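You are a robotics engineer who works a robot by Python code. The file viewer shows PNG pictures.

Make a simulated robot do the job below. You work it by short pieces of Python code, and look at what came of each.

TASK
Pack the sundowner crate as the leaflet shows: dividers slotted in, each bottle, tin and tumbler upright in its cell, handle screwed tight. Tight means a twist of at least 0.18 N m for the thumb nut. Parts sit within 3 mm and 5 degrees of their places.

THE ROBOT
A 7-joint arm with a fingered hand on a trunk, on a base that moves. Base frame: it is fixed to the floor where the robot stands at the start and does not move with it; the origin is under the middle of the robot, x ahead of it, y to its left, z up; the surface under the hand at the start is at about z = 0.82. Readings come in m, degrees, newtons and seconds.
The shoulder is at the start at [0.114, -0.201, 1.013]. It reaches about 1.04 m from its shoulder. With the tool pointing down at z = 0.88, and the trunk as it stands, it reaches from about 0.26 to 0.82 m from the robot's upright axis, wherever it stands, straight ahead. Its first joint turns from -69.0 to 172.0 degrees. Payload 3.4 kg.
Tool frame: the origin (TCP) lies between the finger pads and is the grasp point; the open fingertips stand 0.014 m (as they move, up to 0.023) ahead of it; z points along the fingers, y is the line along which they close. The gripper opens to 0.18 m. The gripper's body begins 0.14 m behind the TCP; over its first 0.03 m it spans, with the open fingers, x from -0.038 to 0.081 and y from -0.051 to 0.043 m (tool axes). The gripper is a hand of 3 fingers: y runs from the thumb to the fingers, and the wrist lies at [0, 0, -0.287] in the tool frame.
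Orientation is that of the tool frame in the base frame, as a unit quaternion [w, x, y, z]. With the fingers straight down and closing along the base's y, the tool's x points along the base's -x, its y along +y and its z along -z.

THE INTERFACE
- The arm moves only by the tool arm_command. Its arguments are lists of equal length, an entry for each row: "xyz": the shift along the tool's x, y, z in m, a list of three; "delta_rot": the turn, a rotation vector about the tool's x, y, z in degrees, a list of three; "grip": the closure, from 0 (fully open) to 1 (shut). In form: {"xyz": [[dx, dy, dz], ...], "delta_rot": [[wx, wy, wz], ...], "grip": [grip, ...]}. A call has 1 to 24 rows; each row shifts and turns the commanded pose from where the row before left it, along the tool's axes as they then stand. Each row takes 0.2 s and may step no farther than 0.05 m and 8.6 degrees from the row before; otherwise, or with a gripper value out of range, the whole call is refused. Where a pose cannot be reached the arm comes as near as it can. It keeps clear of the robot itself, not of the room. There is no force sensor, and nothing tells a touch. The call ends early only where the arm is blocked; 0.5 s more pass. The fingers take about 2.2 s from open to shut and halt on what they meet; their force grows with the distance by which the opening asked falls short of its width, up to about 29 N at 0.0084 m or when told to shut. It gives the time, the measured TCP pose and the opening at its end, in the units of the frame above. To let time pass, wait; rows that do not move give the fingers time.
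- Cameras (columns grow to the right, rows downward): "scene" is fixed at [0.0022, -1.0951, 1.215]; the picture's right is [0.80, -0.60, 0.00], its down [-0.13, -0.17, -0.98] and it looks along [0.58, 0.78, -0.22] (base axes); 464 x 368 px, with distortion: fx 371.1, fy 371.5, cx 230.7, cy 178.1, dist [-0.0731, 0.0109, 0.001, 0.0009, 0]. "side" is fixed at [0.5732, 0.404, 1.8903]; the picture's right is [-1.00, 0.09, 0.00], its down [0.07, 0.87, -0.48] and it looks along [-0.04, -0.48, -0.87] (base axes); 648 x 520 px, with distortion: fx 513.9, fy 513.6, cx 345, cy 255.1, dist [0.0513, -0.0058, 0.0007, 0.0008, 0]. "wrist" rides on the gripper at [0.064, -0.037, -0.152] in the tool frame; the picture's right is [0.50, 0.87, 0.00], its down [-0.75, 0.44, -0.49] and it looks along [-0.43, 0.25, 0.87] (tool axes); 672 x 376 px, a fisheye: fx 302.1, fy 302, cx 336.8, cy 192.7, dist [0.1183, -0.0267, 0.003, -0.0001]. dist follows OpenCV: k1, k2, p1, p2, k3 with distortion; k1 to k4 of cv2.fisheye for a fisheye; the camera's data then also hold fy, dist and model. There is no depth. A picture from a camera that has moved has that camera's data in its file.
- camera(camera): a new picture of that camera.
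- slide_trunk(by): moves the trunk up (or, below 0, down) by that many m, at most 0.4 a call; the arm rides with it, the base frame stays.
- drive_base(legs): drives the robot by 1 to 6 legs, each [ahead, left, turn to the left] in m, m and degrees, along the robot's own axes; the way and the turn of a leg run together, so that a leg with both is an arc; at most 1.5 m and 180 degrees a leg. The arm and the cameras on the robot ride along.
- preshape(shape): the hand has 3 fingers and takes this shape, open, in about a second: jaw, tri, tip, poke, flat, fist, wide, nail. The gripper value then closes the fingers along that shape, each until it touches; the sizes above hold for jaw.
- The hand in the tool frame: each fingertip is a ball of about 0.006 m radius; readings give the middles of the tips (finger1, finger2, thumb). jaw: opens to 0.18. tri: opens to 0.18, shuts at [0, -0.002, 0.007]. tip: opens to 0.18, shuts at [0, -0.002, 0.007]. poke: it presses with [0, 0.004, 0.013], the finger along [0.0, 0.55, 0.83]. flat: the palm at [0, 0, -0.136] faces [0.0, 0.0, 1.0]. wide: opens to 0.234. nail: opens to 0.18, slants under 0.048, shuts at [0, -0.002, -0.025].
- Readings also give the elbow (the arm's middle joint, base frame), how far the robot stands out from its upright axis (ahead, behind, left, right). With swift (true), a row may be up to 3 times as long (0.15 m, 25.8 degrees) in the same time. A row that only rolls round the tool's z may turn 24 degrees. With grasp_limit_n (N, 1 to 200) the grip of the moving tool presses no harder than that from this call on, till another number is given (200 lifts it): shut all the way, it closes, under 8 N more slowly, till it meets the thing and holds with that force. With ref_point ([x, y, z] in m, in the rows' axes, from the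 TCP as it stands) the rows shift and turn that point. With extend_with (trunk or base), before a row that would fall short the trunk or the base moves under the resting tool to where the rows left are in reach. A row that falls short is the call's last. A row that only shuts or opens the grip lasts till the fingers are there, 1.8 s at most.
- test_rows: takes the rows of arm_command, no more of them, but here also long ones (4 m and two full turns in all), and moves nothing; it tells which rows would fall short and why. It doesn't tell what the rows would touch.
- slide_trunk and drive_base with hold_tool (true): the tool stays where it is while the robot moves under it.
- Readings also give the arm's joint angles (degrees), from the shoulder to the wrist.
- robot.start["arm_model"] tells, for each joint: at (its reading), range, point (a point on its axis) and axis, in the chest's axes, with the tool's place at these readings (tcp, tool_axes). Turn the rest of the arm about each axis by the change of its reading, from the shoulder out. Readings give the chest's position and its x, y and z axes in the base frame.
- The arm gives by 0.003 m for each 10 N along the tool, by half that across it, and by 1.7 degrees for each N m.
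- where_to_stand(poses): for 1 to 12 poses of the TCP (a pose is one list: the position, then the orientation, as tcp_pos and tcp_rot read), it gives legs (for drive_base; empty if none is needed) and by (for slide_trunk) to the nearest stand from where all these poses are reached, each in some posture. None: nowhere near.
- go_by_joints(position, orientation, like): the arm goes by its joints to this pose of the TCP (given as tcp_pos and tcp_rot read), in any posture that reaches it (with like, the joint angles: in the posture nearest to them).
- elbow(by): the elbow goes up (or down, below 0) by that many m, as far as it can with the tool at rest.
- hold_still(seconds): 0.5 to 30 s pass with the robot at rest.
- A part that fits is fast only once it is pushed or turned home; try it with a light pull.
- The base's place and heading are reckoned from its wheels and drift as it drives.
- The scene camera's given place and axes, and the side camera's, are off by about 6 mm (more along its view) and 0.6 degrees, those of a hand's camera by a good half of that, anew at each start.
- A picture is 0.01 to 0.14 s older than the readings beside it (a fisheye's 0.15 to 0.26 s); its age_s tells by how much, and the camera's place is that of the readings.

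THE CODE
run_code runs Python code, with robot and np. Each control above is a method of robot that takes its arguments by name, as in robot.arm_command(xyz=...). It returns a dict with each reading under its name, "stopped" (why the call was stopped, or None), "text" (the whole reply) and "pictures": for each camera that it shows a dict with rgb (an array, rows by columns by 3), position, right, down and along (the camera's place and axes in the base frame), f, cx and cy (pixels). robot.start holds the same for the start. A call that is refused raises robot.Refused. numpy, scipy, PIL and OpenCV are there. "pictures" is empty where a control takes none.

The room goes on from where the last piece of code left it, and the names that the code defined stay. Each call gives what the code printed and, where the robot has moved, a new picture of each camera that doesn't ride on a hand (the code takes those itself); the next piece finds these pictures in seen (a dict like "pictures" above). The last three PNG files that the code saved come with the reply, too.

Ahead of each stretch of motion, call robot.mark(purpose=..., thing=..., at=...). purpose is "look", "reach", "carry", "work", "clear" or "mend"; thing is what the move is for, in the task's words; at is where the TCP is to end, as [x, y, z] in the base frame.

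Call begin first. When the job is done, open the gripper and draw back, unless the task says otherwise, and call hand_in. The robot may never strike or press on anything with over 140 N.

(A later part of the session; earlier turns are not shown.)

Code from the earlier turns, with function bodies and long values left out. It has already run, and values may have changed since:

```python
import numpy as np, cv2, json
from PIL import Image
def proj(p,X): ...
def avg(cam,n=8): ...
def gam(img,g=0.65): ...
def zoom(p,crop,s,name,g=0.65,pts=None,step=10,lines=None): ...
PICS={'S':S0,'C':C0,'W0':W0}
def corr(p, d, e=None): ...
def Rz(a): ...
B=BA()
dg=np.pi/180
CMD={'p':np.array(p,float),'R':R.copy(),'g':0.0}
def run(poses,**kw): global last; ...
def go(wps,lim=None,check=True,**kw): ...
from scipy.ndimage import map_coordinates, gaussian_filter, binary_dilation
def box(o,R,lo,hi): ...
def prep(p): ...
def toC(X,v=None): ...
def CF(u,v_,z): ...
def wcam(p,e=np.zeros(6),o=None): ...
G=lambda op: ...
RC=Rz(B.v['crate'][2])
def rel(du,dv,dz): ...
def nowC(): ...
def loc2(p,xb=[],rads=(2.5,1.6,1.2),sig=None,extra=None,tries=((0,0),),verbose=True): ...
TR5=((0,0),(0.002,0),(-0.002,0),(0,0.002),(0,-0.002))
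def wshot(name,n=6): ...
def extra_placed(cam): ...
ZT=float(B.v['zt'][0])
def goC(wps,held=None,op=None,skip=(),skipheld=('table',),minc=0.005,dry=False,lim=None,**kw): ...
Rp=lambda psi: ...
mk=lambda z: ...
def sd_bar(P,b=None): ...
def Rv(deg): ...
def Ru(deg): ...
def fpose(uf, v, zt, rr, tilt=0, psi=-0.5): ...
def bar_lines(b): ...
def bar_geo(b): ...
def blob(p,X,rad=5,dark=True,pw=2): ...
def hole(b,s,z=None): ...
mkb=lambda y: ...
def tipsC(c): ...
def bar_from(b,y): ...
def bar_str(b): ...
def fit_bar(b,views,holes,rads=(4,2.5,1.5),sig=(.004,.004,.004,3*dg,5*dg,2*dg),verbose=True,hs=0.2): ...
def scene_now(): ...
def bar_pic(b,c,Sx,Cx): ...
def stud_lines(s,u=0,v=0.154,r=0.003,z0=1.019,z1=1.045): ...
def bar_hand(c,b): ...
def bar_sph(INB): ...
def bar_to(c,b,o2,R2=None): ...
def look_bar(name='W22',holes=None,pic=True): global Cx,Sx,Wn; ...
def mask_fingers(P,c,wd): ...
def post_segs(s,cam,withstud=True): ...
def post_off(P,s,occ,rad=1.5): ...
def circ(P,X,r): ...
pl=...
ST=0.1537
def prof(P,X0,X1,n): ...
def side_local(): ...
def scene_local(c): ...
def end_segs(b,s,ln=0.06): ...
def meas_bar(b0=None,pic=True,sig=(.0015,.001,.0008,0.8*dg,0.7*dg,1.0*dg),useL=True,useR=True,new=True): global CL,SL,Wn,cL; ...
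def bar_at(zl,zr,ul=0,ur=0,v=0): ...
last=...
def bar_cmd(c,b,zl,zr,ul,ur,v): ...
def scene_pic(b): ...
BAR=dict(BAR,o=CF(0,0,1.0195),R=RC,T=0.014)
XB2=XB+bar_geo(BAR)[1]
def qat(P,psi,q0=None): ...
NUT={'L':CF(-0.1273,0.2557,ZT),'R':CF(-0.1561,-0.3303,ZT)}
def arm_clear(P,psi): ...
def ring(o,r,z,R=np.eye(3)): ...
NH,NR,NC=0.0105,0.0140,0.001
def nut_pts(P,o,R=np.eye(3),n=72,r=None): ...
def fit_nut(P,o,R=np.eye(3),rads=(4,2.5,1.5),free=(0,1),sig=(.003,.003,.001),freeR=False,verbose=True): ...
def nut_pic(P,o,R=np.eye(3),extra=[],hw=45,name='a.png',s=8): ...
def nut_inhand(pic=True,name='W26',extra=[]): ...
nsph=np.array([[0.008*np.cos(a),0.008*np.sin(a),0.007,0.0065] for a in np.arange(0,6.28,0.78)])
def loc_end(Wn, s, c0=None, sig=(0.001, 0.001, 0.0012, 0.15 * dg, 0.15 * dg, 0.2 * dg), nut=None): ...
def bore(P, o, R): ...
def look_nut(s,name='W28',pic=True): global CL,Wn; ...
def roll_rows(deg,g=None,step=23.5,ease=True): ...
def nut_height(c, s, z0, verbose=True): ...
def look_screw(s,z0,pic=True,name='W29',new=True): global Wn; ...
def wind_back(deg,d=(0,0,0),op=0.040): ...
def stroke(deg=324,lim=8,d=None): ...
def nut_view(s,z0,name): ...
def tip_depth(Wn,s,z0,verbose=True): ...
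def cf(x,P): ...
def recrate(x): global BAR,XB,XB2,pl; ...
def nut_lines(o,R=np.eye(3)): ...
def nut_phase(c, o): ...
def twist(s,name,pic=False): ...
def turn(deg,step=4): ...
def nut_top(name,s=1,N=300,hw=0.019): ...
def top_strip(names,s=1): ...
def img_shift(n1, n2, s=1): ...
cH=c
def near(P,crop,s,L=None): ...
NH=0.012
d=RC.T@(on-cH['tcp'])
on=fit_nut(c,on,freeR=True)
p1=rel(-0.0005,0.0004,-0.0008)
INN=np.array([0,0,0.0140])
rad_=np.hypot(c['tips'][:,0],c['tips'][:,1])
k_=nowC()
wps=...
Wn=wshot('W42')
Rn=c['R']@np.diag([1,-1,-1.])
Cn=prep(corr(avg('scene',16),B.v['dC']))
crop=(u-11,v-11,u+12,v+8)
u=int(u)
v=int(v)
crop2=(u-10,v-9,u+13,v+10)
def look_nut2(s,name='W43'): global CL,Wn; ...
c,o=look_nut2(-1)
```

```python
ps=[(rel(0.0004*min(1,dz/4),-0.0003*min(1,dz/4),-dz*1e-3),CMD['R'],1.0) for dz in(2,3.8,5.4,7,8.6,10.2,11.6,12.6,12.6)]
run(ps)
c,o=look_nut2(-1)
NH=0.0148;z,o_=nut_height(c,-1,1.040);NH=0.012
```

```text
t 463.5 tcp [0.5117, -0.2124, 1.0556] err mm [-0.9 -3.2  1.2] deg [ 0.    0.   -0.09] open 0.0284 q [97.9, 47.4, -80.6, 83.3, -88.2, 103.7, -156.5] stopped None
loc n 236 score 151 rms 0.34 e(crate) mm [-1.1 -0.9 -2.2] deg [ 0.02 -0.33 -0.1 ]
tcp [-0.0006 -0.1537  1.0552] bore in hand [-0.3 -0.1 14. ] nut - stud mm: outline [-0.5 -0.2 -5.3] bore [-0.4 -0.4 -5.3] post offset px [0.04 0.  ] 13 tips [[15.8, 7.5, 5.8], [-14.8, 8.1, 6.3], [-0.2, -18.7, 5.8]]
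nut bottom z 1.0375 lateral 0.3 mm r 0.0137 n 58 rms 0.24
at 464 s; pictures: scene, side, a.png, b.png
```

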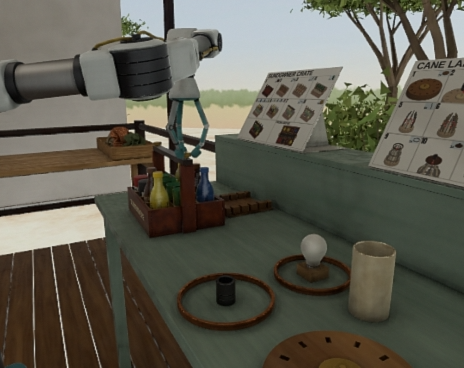

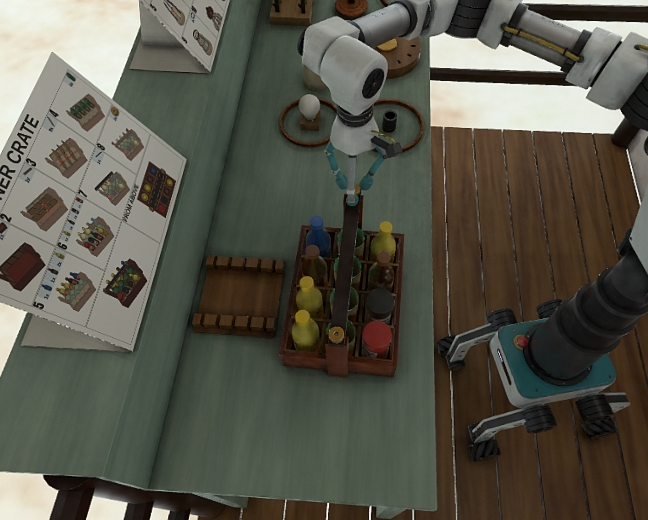

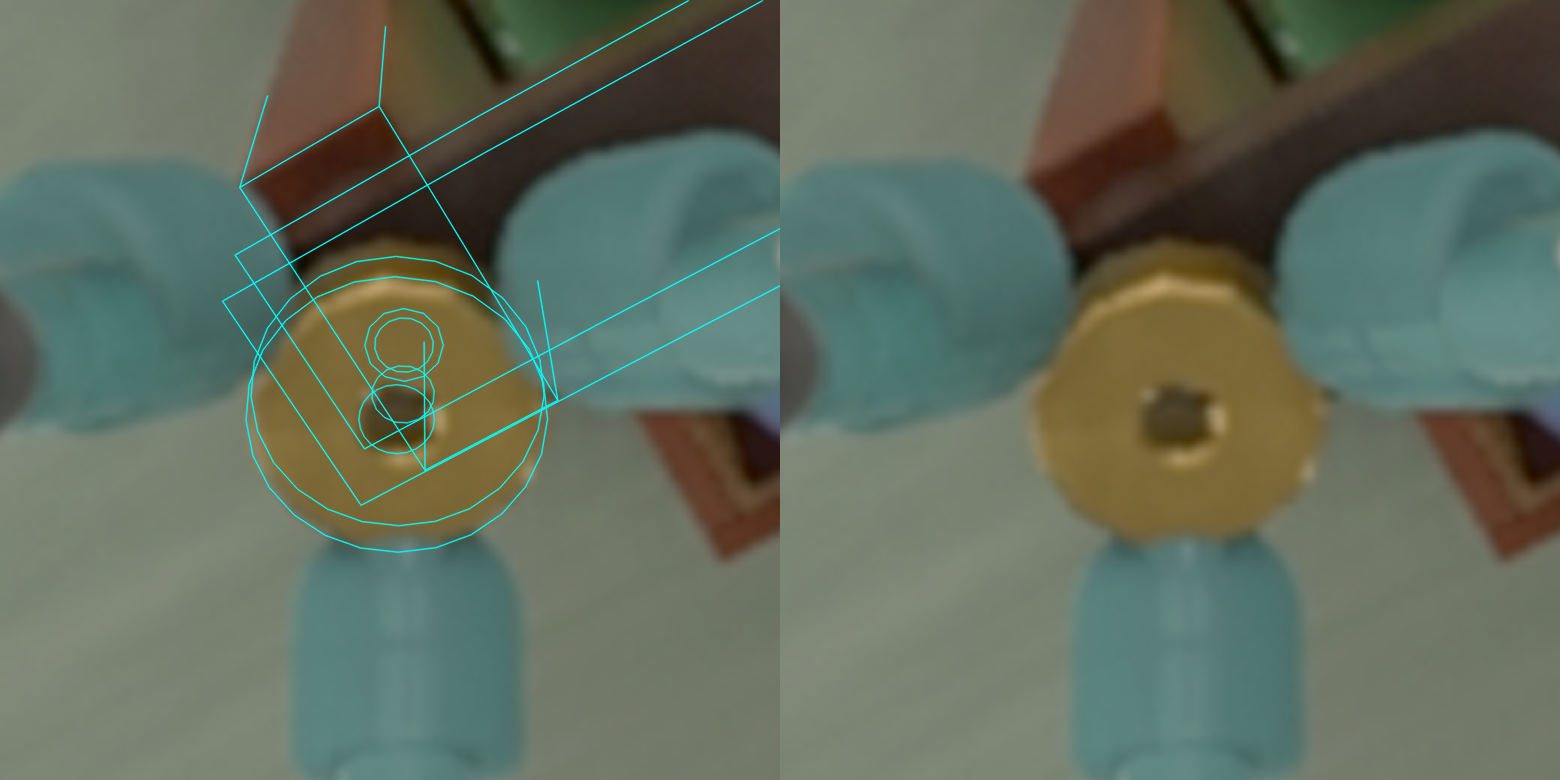

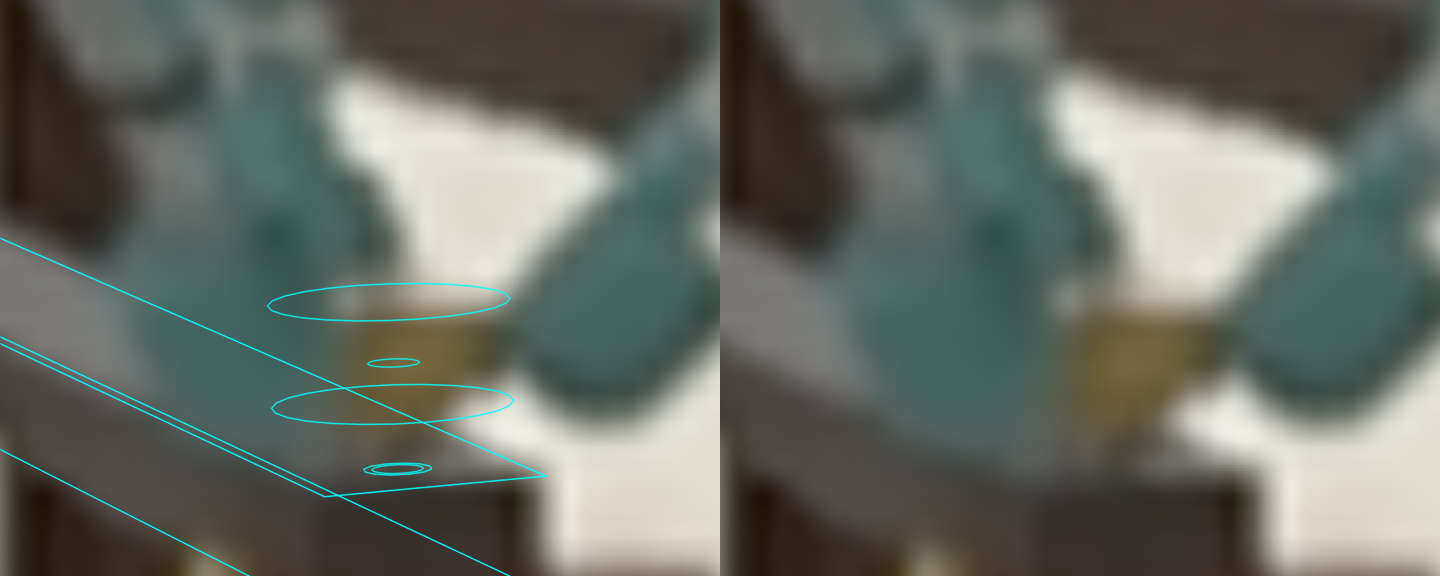

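```python
NH=0.0148
def depth_of(Wn,s,z0):
    c=loc2(Wn,XB2,tries=TR5,extra=extra_placed,verbose=False);z,o=nut_height(c,s,z0,verbose=False)
    u,v=proj(c,o+[0,0,NH-NC])[0];im=zoom(c,(int(round(u))-34,int(round(v))-36,int(round(u))+34,int(round(v))+32),7,'a.png',step=0)
    _,_,d,_=tip_depth(Wn,s,z0,verbose=False);on=c['R'].T@(o+[0,0,NH-NC]-c['tcp']);tp=c['tips'];ang=(np.arctan2(tp[:,1]-on[1],tp[:,0]-on[0])/dg-[30,150,-90]+180)%360-180
    print('   collar z %.4f | stud tip %.1f mm under the rim | rim in hand %s | tips lag %s z %s'%(z,d,(on*1e3).round(1),(-ang).round(0),(tp[:,2]*1e3).round(1)));return c,z,d,im
robot.mark(purpose='work',thing='thumb nut',at=[float(a) for a in CF(0,-ST,1.050)])
run([(rel(0,0,-dz*1e-3),CMD['R'],1.0) for dz in(0.9,1.7,1.7)])
c,z,d,im0=depth_of(wshot('R0'),-1,1.038)
run(roll_rows(320))
c,z,d,im1=depth_of(wshot('R1'),-1,1.037)
Image.fromarray(np.hstack([im0,im1])).save('a.png')
```

```text
t 464.3 tcp [0.5118, -0.2124, 1.0552] err mm [-0.8 -3.2  2.5] deg [0.   0.   0.01] open 0.0284 q [97.9, 47.5, -80.6, 83.2, -88.2, 103.7, -156.7] stopped None
   collar z 1.0377 | stud tip -0.4 mm under the rim | rim in hand [-0.5  0.3  3.6] | tips lag [ 6. -4. -1.] z [5.8 5.9 5.8]
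t 467.9 tcp [0.5107, -0.2102, 1.0546] err mm [-1.9 -1.   1.9] deg [-0.39 -0.13  0.46] open 0.0287 q [104.5, 47.6, -88.1, 83.4, -84.1, 101.4, 163.1] stopped None
   collar z 1.0371 | stud tip 0.0 mm under the rim | rim in hand [-0.8  0.1  3.4] | tips lag [ 1. -3. -2.] z [6.6 5.9 5.8]
at 468 s; pictures: scene, side, a.png
```

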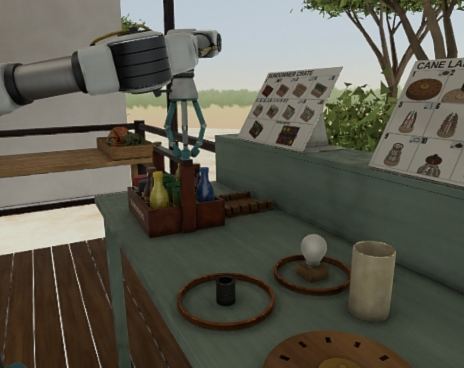

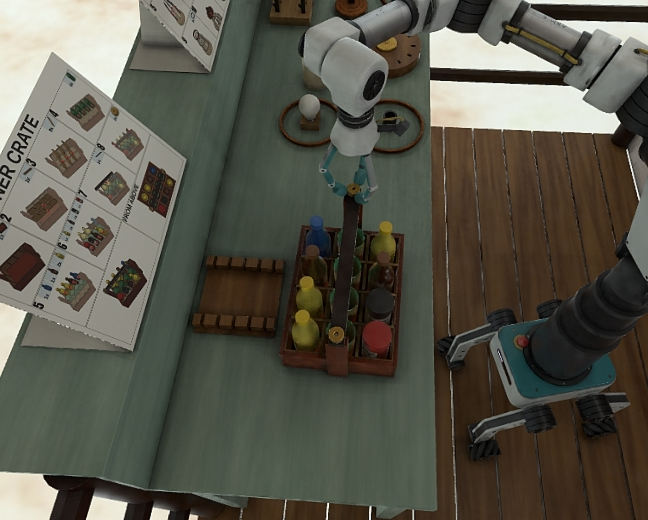

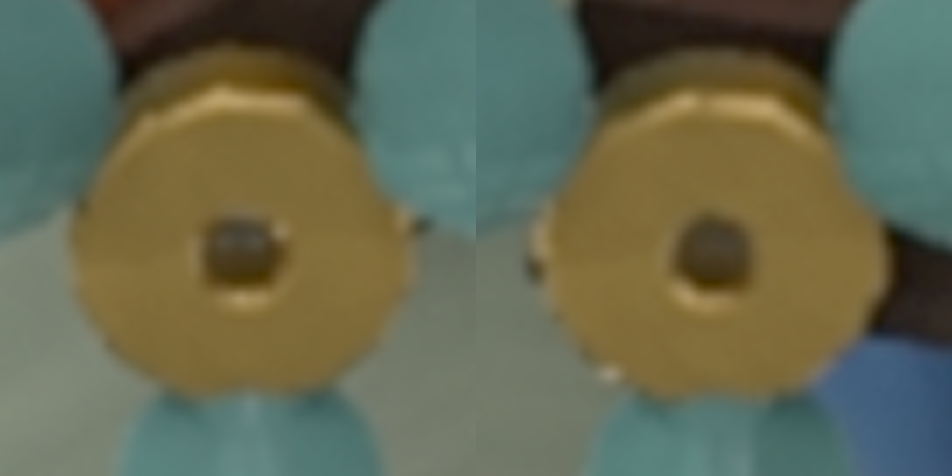

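```python
def piece_check(name,z0):
    c,z,d,im=depth_of(wshot(name),-1,z0);on=c['R'].T@(CF(0,-ST,z+NH-NC)-c['tcp']);tp=c['tips'];ang=-((np.arctan2(tp[:,1],tp[:,0])/dg-[30,150,-90]+180)%360-180)
    push=np.hypot(*(np.array(last['tcp_pos'])-CMD['p']-[-0.0012,-0.002,0])[:2]);bad=ang.mean()>3.5 or np.abs(ang).max()>12 or push>0.003
    print('   mean tip lag %.1f push %.1f mm'%(ang.mean(),push*1e3),'SLIP?' if bad else '');return z,im,bad
def light_stroke(tag,dz,z,lim=5):
    run(wind_back(321,d=(0,0,dz)));run([(CMD['p'],CMD['R'],G(0.030)),(CMD['p'],CMD['R'],1.0)],grasp_limit_n=lim);z,im,bad=piece_check(tag+'0',z);ims=[im]
    for i in range(3):
        run(roll_rows(107,ease=False));z,im,bad=piece_check(tag+str(i+1),z);ims.append(im)
        if bad:break
    Image.fromarray(np.hstack([cv2.resize(a,(400,400),interpolation=cv2.INTER_AREA) for a in ims])).save('a.png');return z
z=light_stroke('Ra',-0.0003,z)
```

```text
t 472.6 tcp [0.5113, -0.2112, 1.0521] err mm [-1.3 -2.  -0.3] deg [0.   0.   0.15] open 0.0396 q [97.1, 47.3, -78.9, 83.3, -88.9, 104.7, -157.6] stopped None
t 473.9 tcp [0.5114, -0.2112, 1.0533] err mm [-1.2 -2.   0.9] deg [0.   0.   0.15] open 0.027 q [97.2, 47.3, -78.9, 83.2, -88.9, 104.8, -157.7] stopped None
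   collar z 1.0367 | stud tip -0.1 mm under the rim | rim in hand [-0.3  0.   2. ] | tips lag [ 3. -0. -2.] z [6.2 6.1 6.8]
   mean tip lag 0.1 push 0.0 mm 
t 475.5 tcp [0.5116, -0.2114, 1.053] err mm [-1.  -2.2  0.6] deg [-0.11 -0.   -0.07] open 0.0258 q [97.1, 47.3, -78.7, 83.4, -89.1, 104.8, -50.4] stopped None
   collar z 1.0373 | stud tip -1.2 mm under the rim | rim in hand [-0.9  0.5  1.6] | tips lag [ 4.  6. -2.] z [7.4 6.4 7.2]
   mean tip lag 2.3 push 0.3 mm 
t 477.1 tcp [0.5109, -0.2121, 1.0523] err mm [-1.7 -2.9 -0.1] deg [-0.41 -0.03 -0.11] open 0.0258 q [97.5, 47.2, -79.2, 83.4, -89.1, 104.9, 56.8] stopped None
   collar z 1.0367 | stud tip -0.2 mm under the rim | rim in hand [-0.3  0.4 -0.3] | tips lag [ 1.  3. -0.] z [6.6 6.6 7.2]
   mean tip lag 1.2 push 1.0 mm 
t 478.7 tcp [0.5108, -0.2113, 1.0537] err mm [-1.8 -2.1  1.3] deg [-0.08  0.14 -0.01] open 0.026 q [98.1, 47.3, -79.9, 83.4, -88.3, 104.4, 163.8] stopped None
   collar z 1.0363 | stud tip 0.4 mm under the rim | rim in hand [-1.6  0.5  3.3] | tips lag [ 3. -1. -5.] z [6.6 6.2 7.7]
   mean tip lag -1.1 push 0.6 mm
at 479 s; pictures: scene, side, a.png
```

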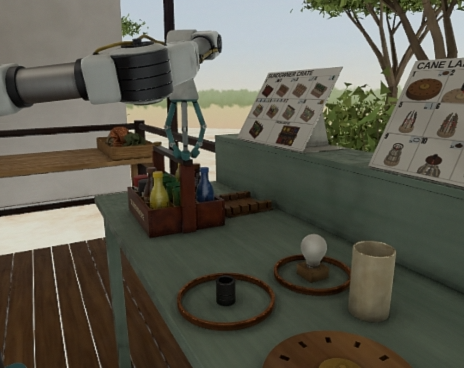

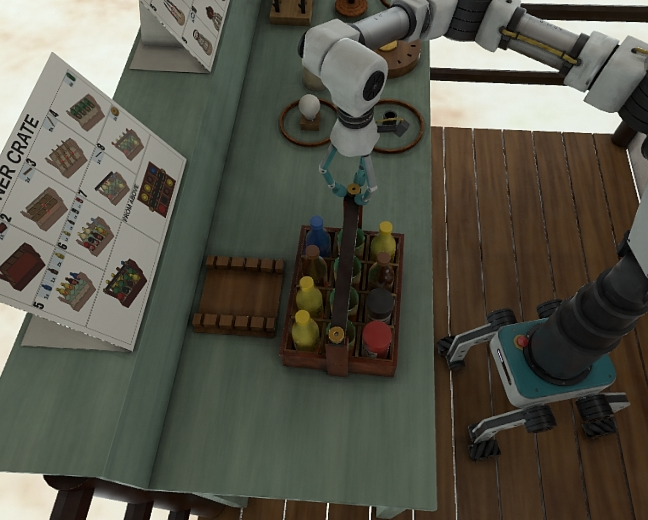

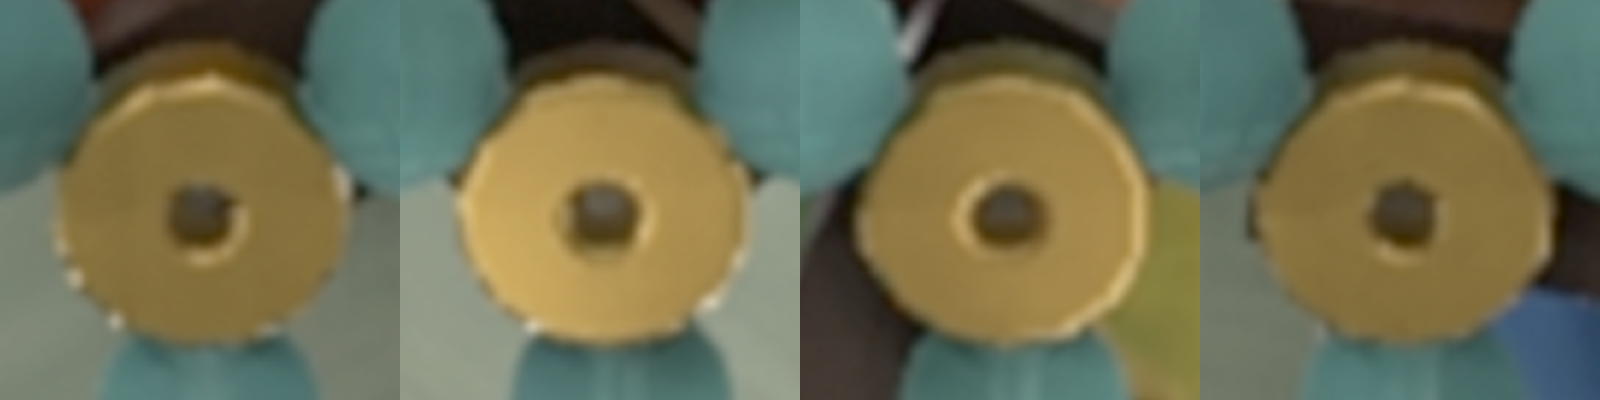

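```python
z=light_stroke('Rb',-0.0009,z)
```

```text
t 483.4 tcp [0.5112, -0.2118, 1.0535] err mm [-1.4 -2.6  2. ] deg [ 0.09 -0.07  0.15] open 0.0404 q [96.7, 47.4, -78.6, 83.6, -89.2, 104.5, -157.6] stopped None
t 484.7 tcp [0.511, -0.211, 1.0519] err mm [-1.6 -1.8  0.4] deg [ 0.09 -0.07  0.06] open 0.0277 q [96.7, 47.4, -78.6, 83.5, -89.2, 104.6, -157.5] stopped None
   collar z 1.0360 | stud tip -0.1 mm under the rim | rim in hand [-0.7  0.5  1.8] | tips lag [ 2. -1. -1.] z [6.1 6.4 6.4]
   mean tip lag -0.3 push 0.5 mm 
t 486.5 tcp [0.5121, -0.2112, 1.052] err mm [-0.5 -2.   0.5] deg [-0.23  0.11  0.16] open 0.0275 q [97.1, 47.2, -79.0, 83.4, -89.2, 104.7, -50.5] stopped None
   collar z 1.0364 | stud tip -2.2 mm under the rim | rim in hand [-1.1  0.9  1.8] | tips lag [ 4.  1. -2.] z [6.1 5.9 6.6]
   mean tip lag 0.6 push 0.7 mm 
t 488.1 tcp [0.5116, -0.2122, 1.052] err mm [-1.  -3.   0.5] deg [-0.09 -0.07 -0.02] open 0.0274 q [98.0, 47.5, -79.9, 83.3, -88.4, 104.3, 56.5] stopped None
   collar z 1.0441 | stud tip -0.7 mm under the rim | rim in hand [ 1.5  0.2 -3.8] | tips lag [-2. -1.  6.] z [5.3 5.9 6.6]
   mean tip lag 0.9 push 1.0 mm 
t 489.8 tcp [0.5107, -0.211, 1.0507] err mm [-1.9 -1.8 -0.8] deg [-0.36 -0.02  0.1 ] open 0.0266 q [99.4, 47.3, -81.3, 83.5, -87.7, 104.1, 163.8] stopped None
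   collar z 1.0398 | stud tip 0.4 mm under the rim | rim in hand [ 0.5  0.  -1.2] | tips lag [-3. -2.  3.] z [6.  6.8 6.6]
   mean tip lag -0.5 push 0.8 mm
at 490 s; pictures: scene, side, a.png
```

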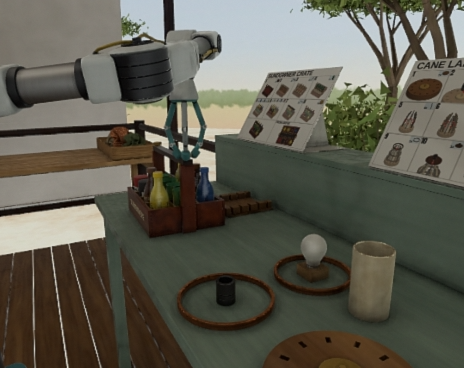

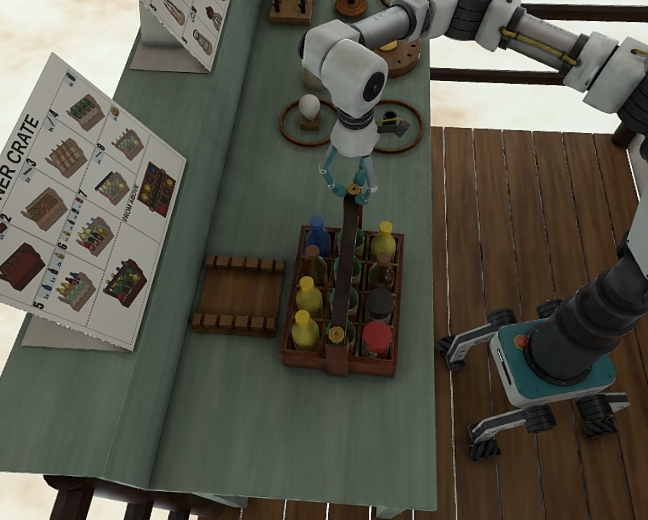

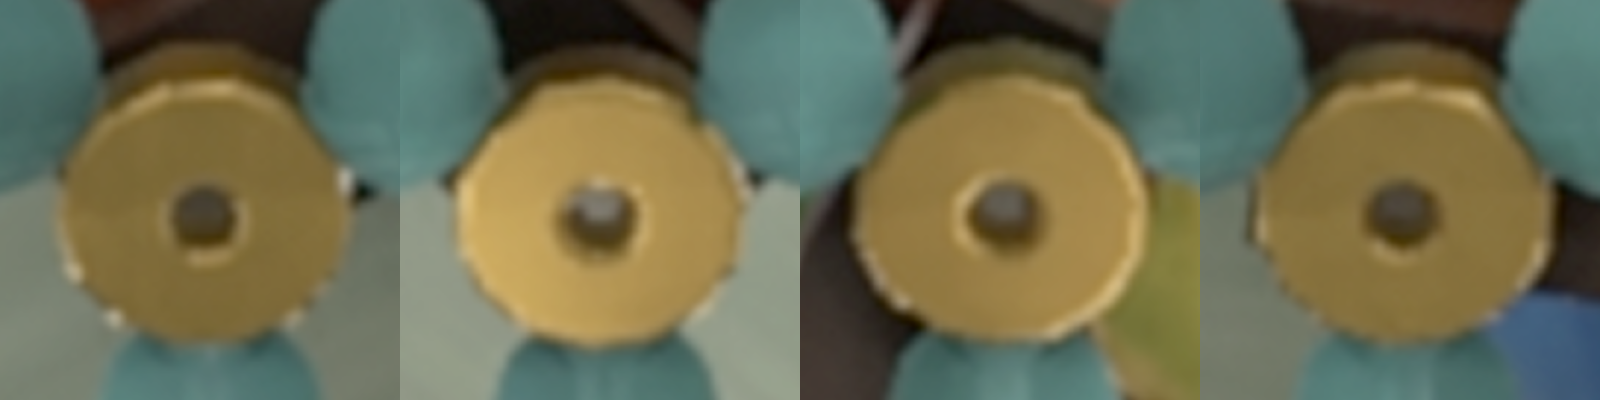

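```python
def piece_check(name,z0):
    c,z,d,im=depth_of(wshot(name),-1,1.035);tp=c['tips'];ang=-((np.arctan2(tp[:,1],tp[:,0])/dg-[30,150,-90]+180)%360-180)
    push=np.hypot(*(np.array(last['tcp_pos'])-CMD['p']-[-0.0012,-0.002,0])[:2]);bad=ang.mean()>3.0 or np.abs(ang).max()>9 or push>0.0022
    print('   mean tip lag %.1f push %.1f mm'%(ang.mean(),push*1e3),'SLIP?' if bad else '');return z,im,bad
z=light_stroke('Rc',-0.0008,1.035)
```

```text
t 494.4 tcp [0.5113, -0.2112, 1.0513] err mm [-1.3 -2.   0.6] deg [-0.09  0.07  0.06] open 0.0406 q [98.2, 47.3, -79.3, 83.3, -88.5, 105.0, -157.6] stopped None
t 495.8 tcp [0.5107, -0.2111, 1.0514] err mm [-1.9 -1.9  0.7] deg [-0.28  0.2  -0.01] open 0.0255 q [98.2, 47.3, -79.3, 83.3, -88.4, 105.0, -157.5] stopped None
   collar z 1.0348 | stud tip -0.2 mm under the rim | rim in hand [-0.4  0.7  2. ] | tips lag [ 3.  0. -2.] z [6.7 7.3 6.8]
   mean tip lag 0.2 push 0.7 mm 
t 497.3 tcp [0.5124, -0.2102, 1.0507] err mm [-0.2 -1.  -0. ] deg [-0.    0.11 -0.19] open 0.0248 q [98.2, 47.3, -79.4, 83.2, -88.4, 104.8, -50.4] stopped None
   collar z 1.0355 | stud tip -2.9 mm under the rim | rim in hand [-1.4  1.   1.8] | tips lag [ 5.  0. -5.] z [6.7 6.8 6.8]
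   mean tip lag 0.0 push 1.4 mm 
t 499.0 tcp [0.5124, -0.2124, 1.0519] err mm [-0.2 -3.2  1.2] deg [-0.16  0.02 -0.11] open 0.025 q [99.1, 47.4, -80.4, 83.3, -87.9, 104.7, 56.8] stopped None
   collar z 1.0351 | stud tip -1.8 mm under the rim | rim in hand [-0.1  0.8  0.1] | tips lag [ 3.  4. -2.] z [6.7 7.8 7.5]
   mean tip lag 1.6 push 1.5 mm 
t 500.6 tcp [0.5105, -0.2104, 1.0504] err mm [-2.1 -1.2 -0.3] deg [-0.05  0.25  0.21] open 0.0257 q [100.9, 47.5, -82.2, 83.4, -86.5, 104.2, 163.6] stopped None
   collar z 1.0354 | stud tip 0.4 mm under the rim | rim in hand [-0.9  0.3  1.7] | tips lag [ 3. -3. -1.] z [6.7 5.4 6.3]
   mean tip lag -0.4 push 1.2 mm
at 501 s; pictures: scene, side, a.png
```

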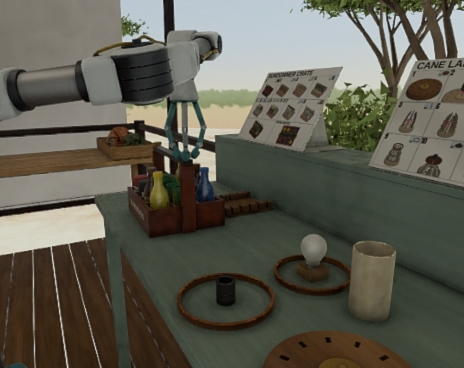

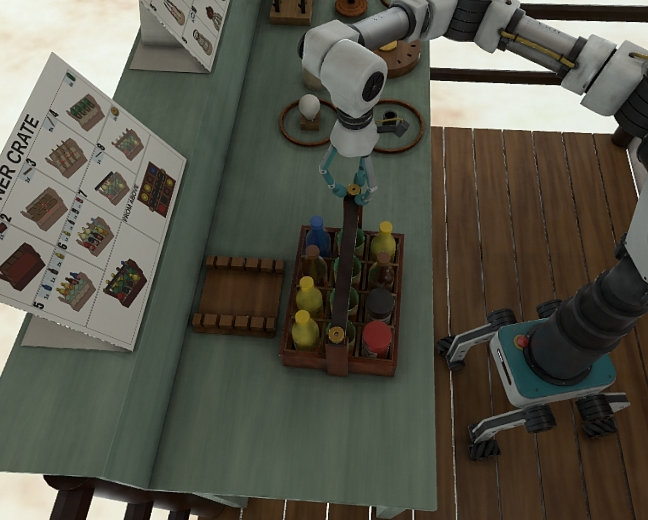

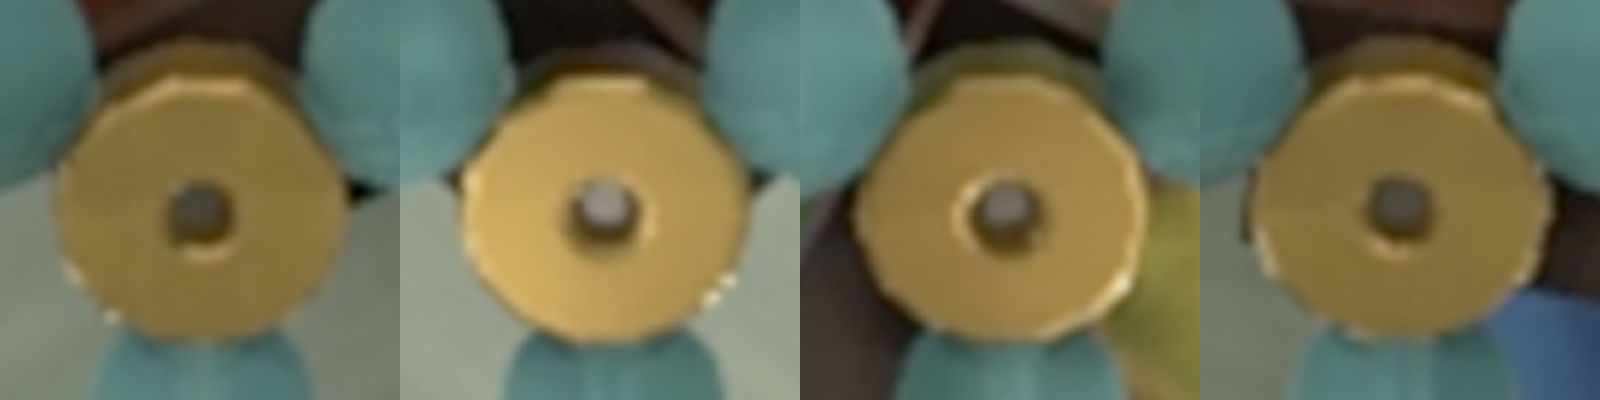

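```python
def polar(name,s=-1):
    Wn=PICS[name];c=prep(wcam(Wn));Rn=c['R']@np.diag([1,-1,-1.]);o=fit_nut(c,c['tcp']+c['R']@[0,0,0.002+NH-NC],Rn,verbose=False)
    a=np.linspace(-180,180,1440,endpoint=False);r=np.linspace(0.017,0.009,100);A,Rr=np.meshgrid((a+30)*dg,r);X=o+Rn[:,2]*(NH-NC)+(Rr*np.cos(A)).reshape(-1,1)*Rn[:,0]+(Rr*np.sin(A)).reshape(-1,1)*Rn[:,1];uv=proj(c,X)
    im=np.stack([map_coordinates(c['rgb'][...,k].astype(float),[uv[:,1],uv[:,0]],order=3) for k in range(3)],-1).reshape(100,1440,3);im=np.ascontiguousarray(gam(np.clip(im,0,255),0.65))
    for t in range(15,360,30):cv2.line(im,(t*4,85),(t*4,99),(255,255,255),1)
    cv2.putText(im,name,(3,96),0,0.5,(255,255,255),1);return im
Image.fromarray(np.vstack([polar(n) for n in('Rb0','Rb1','Rb2','Rb3','Rc0','Rc1','Rc2','Rc3')])).save('a.png')
```

```text
at 501 s; pictures: a.png
```

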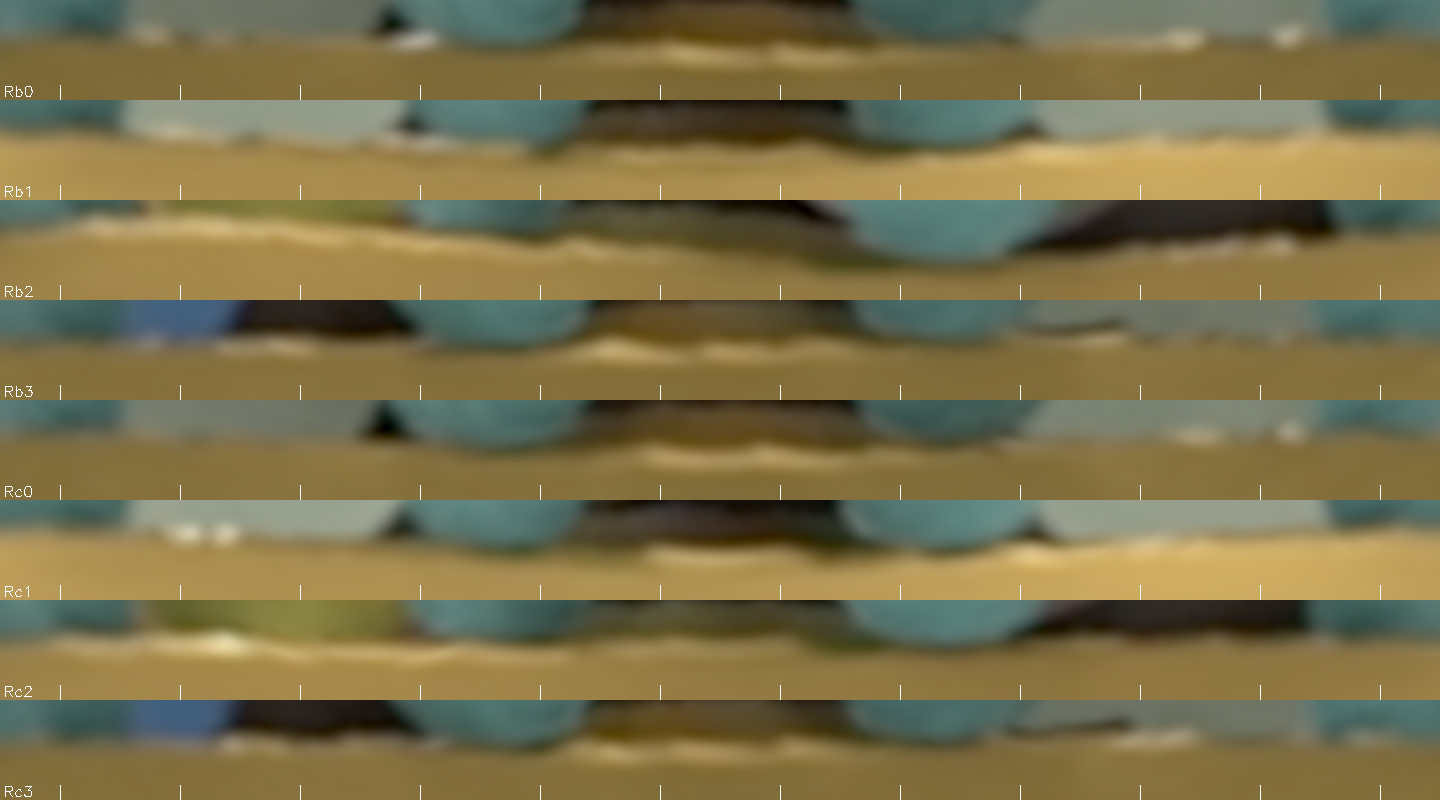

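```python
run(wind_back(321,d=(0,0,-0.0007)));run([(CMD['p'],CMD['R'],G(0.030)),(CMD['p'],CMD['R'],1.0)],grasp_limit_n=5);z,im,bad=piece_check('Rd0',z);ims=[im];names=['Rd0']
def one_piece(deg=105):
    run(roll_rows(deg,ease=False));n=names[0][:2]+str(len(names));names.append(n);z,im,bad=piece_check(n,0);ims.append(im)
    Image.fromarray(np.hstack([cv2.resize(a,(360,360),interpolation=cv2.INTER_AREA) for a in ims[-4:]])).save('b.png');Image.fromarray(np.vstack([polar(n) for n in names])).save('a.png')
one_piece()
```

```text
t 505.3 tcp [0.5114, -0.2104, 1.0498] err mm [-1.2 -1.2 -0.2] deg [0.07 0.09 0.15] open 0.0404 q [98.9, 47.4, -78.8, 83.4, -88.2, 105.6, -157.4] stopped None
t 506.7 tcp [0.5111, -0.2105, 1.0501] err mm [-1.5 -1.3  0.1] deg [0.   0.   0.06] open 0.0263 q [98.9, 47.4, -78.8, 83.4, -88.2, 105.7, -157.3] stopped None
   collar z 1.0339 | stud tip 0.3 mm under the rim | rim in hand [-0.6  0.1  1.4] | tips lag [3. 2. 0.] z [7.2 6.2 7.7]
   mean tip lag 1.8 push 0.8 mm 
t 508.2 tcp [0.5114, -0.2108, 1.0499] err mm [-1.2 -1.6 -0.1] deg [-0.45 -0.13  0.22] open 0.0262 q [100.3, 47.3, -80.2, 83.5, -87.6, 105.5, -52.2] stopped None
   collar z 1.0347 | stud tip -2.6 mm under the rim | rim in hand [-0.9  0.6  1.8] | tips lag [ 3.  1. -1.] z [6.5 7.4 7.7]
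   mean tip lag 1.2 push 0.4 mm
at 508 s; pictures: scene, side, b.png, a.png
```

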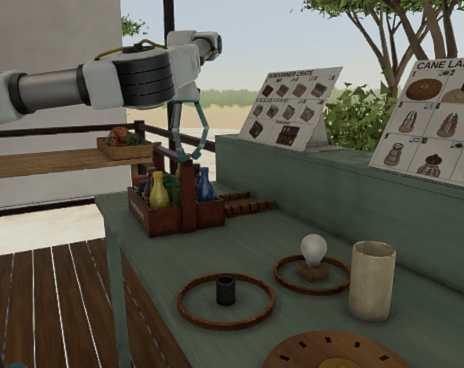

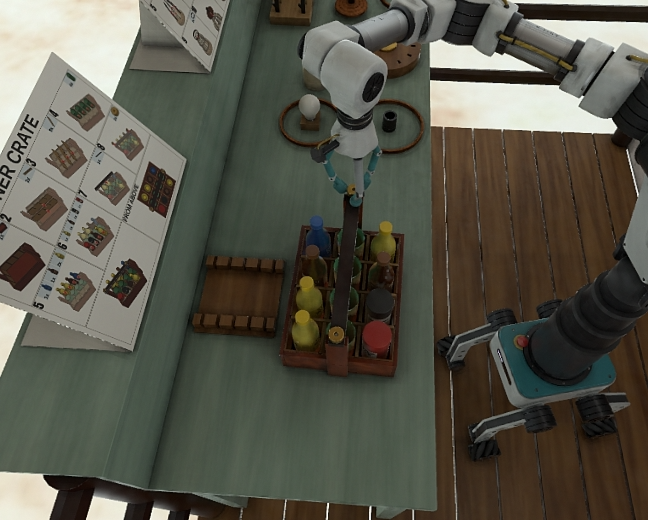

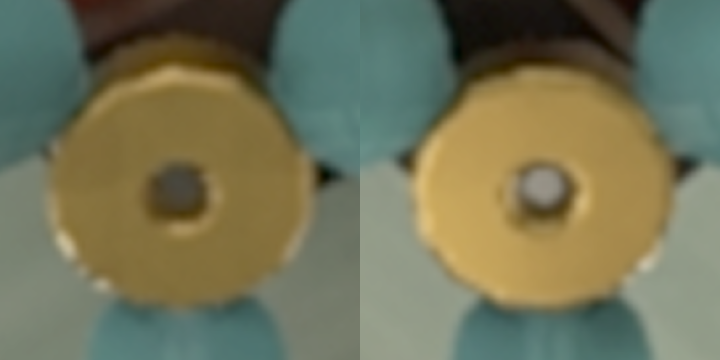

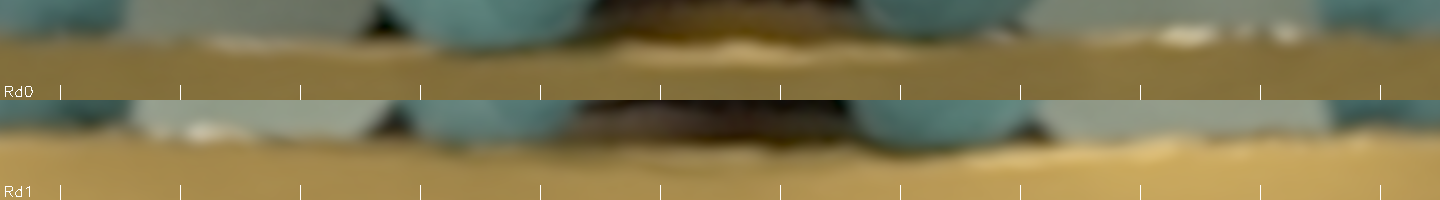

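```python
one_piece()
```

```text
t 509.8 tcp [0.5117, -0.212, 1.0517] err mm [-0.9 -2.8  1.7] deg [-0.15  0.18  0.13] open 0.0262 q [102.0, 47.5, -82.0, 83.3, -86.2, 104.9, 52.8] stopped None
   collar z 1.0339 | stud tip -1.7 mm under the rim | rim in hand [ 0.4  0.1 -1. ] | tips lag [-0.  3.  1.] z [6.5 7.  7.1]
   mean tip lag 1.3 push 0.8 mm
at 510 s; pictures: scene, side, b.png, a.png
```

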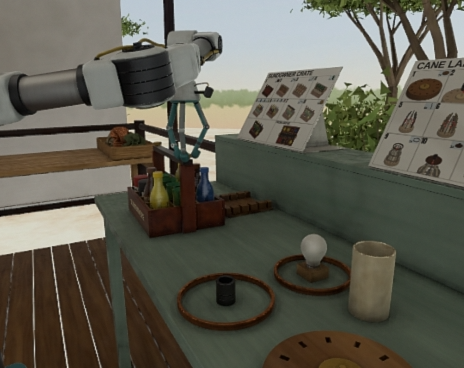

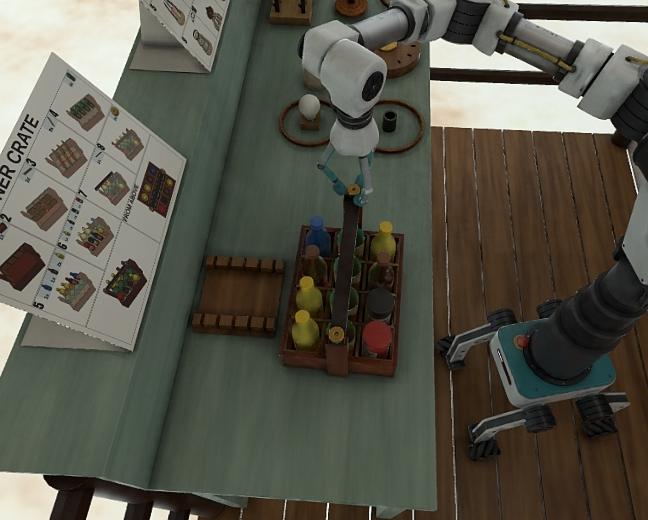

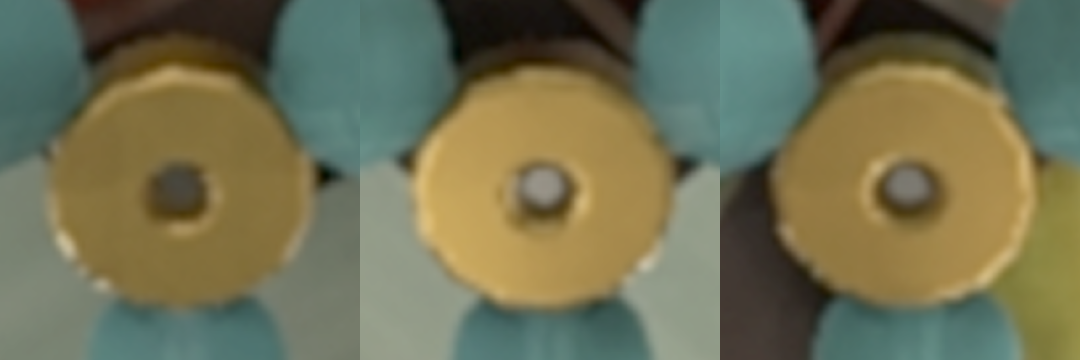

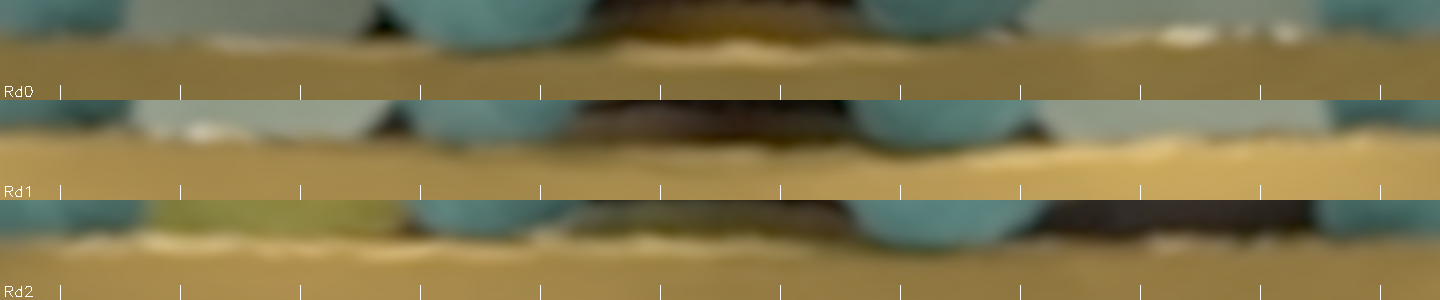

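```python
def hand_top(name,N=420,hw=0.0175):
    Wn=PICS[name];c=prep(wcam(Wn));Rn=c['R']@np.diag([1,-1,-1.]);o=fit_nut(c,c['tcp']+c['R']@[0,0,0.002+NH-NC],Rn,verbose=False);u,v=proj(c,o+Rn[:,2]*(NH-NC))[0]
    return zoom(c,(int(round(u))-32,int(round(v))-34,int(round(u))+32,int(round(v))+30),10,'t.png',step=0,g=0.9)
run(roll_rows(15,ease=False)*2);n='Rd3';names.append(n);z,im,bad=piece_check(n,0)
Image.fromarray(np.hstack([hand_top(n) for n in names[-2:]])).save('b.png');Image.fromarray(np.vstack([polar(n) for n in names[-2:]])).save('a.png')
```

```text
t 510.6 tcp [0.5114, -0.2121, 1.0517] err mm [-1.2 -2.9  1.7] deg [-0.51 -0.05  0.2 ] open 0.0258 q [102.1, 47.4, -82.0, 83.6, -86.5, 105.0, 67.9] stopped None
   collar z 1.0351 | stud tip -0.8 mm under the rim | rim in hand [-0.6  0.8  1.6] | tips lag [ 5.  2. -2.] z [6.4 5.9 7.1]
   mean tip lag 1.4 push 0.9 mm
at 511 s; pictures: scene, side, t.png, b.png, a.png
```

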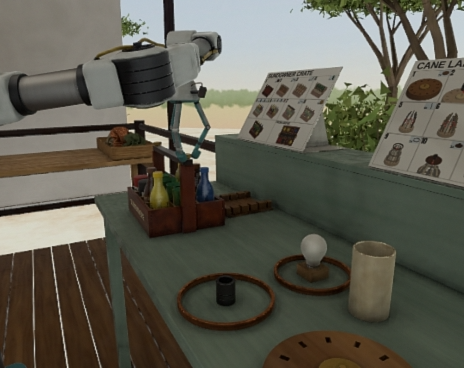

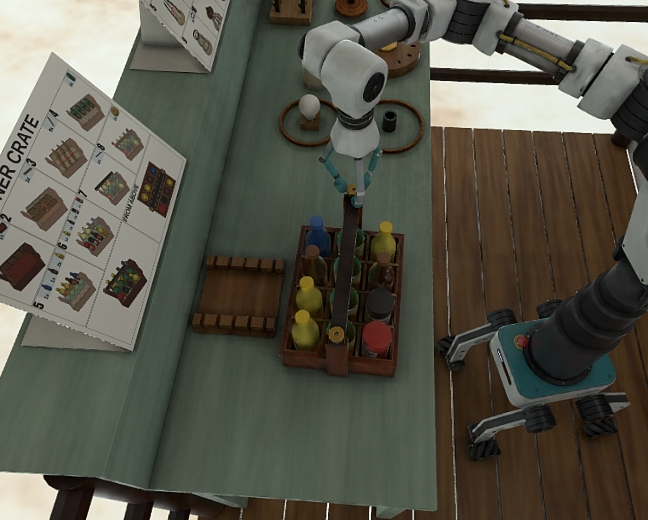

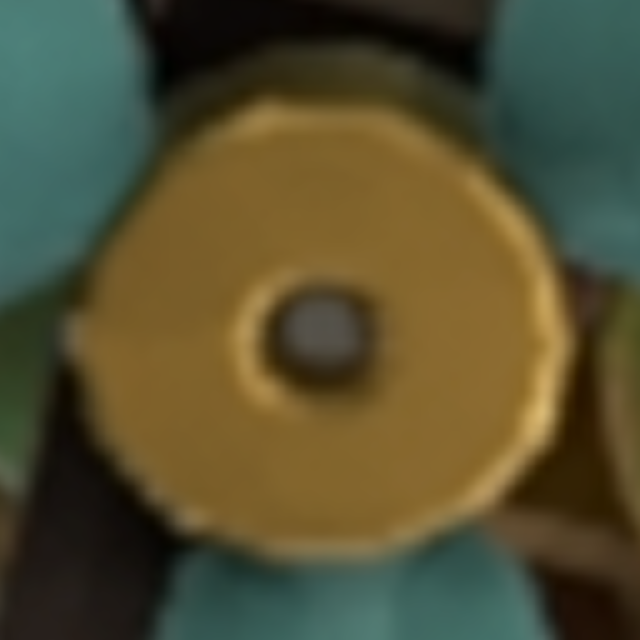

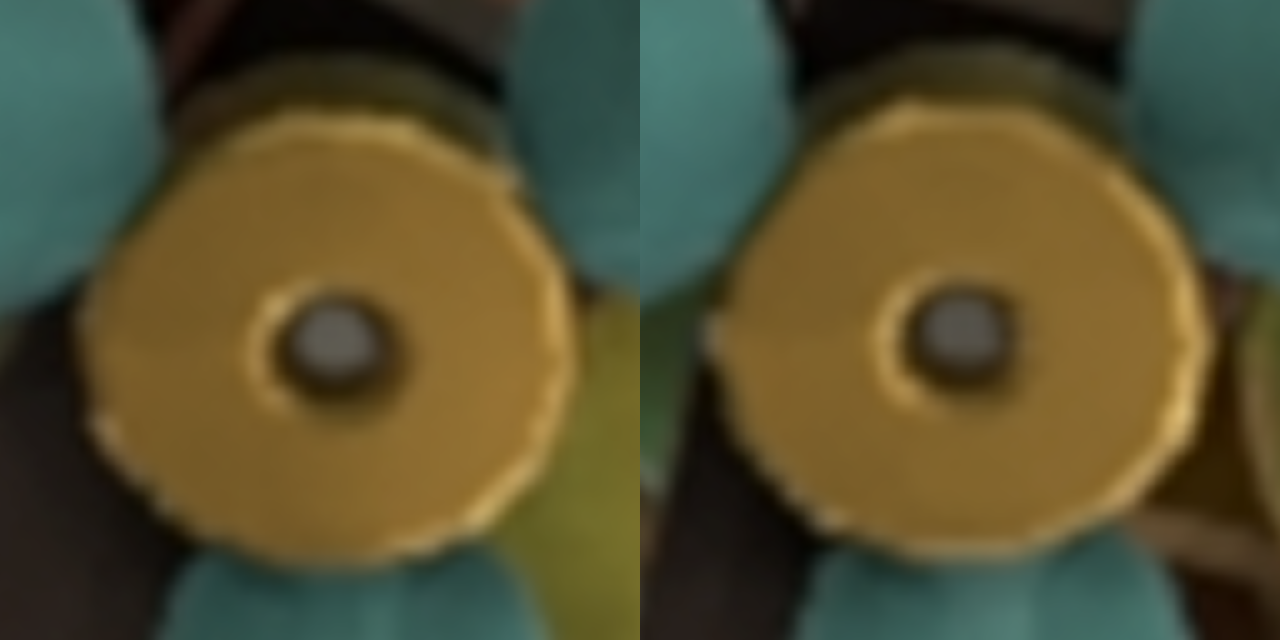

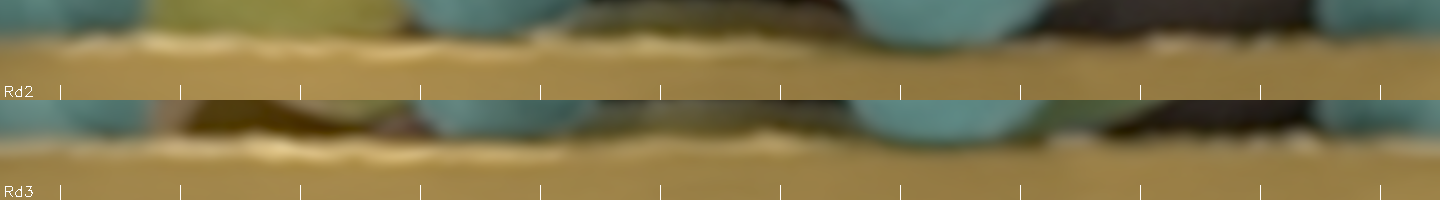

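```python
def probe_piece(deg):
    run(roll_rows(deg-15,ease=False));n=names[0][:2]+str(len(names));names.append(n);z,im,bad=piece_check(n,0)
    if not bad:run(roll_rows(15,ease=False)*2);n=names[0][:2]+str(len(names));names.append(n);z,im,bad=piece_check(n,0)
    Image.fromarray(np.hstack([hand_top(n) for n in names[-2:]])).save('t.png');Image.fromarray(np.vstack([polar(n) for n in names[-2:]])).save('a.png')
probe_piece(96)
```

```text
t 512.0 tcp [0.5119, -0.2104, 1.0502] err mm [-0.7 -1.2  0.2] deg [-0.11  0.02  0.32] open 0.0255 q [104.6, 47.6, -84.4, 83.3, -84.6, 104.2, 148.5] stopped None
   collar z 1.0349 | stud tip 0.2 mm under the rim | rim in hand [-0.1 -0.9  2.3] | tips lag [-12.   7.  -2.] z [6.7 6.1 6.7]
   mean tip lag -2.4 push 0.9 mm SLIP?
at 512 s; pictures: scene, side, t.png, a.png
```

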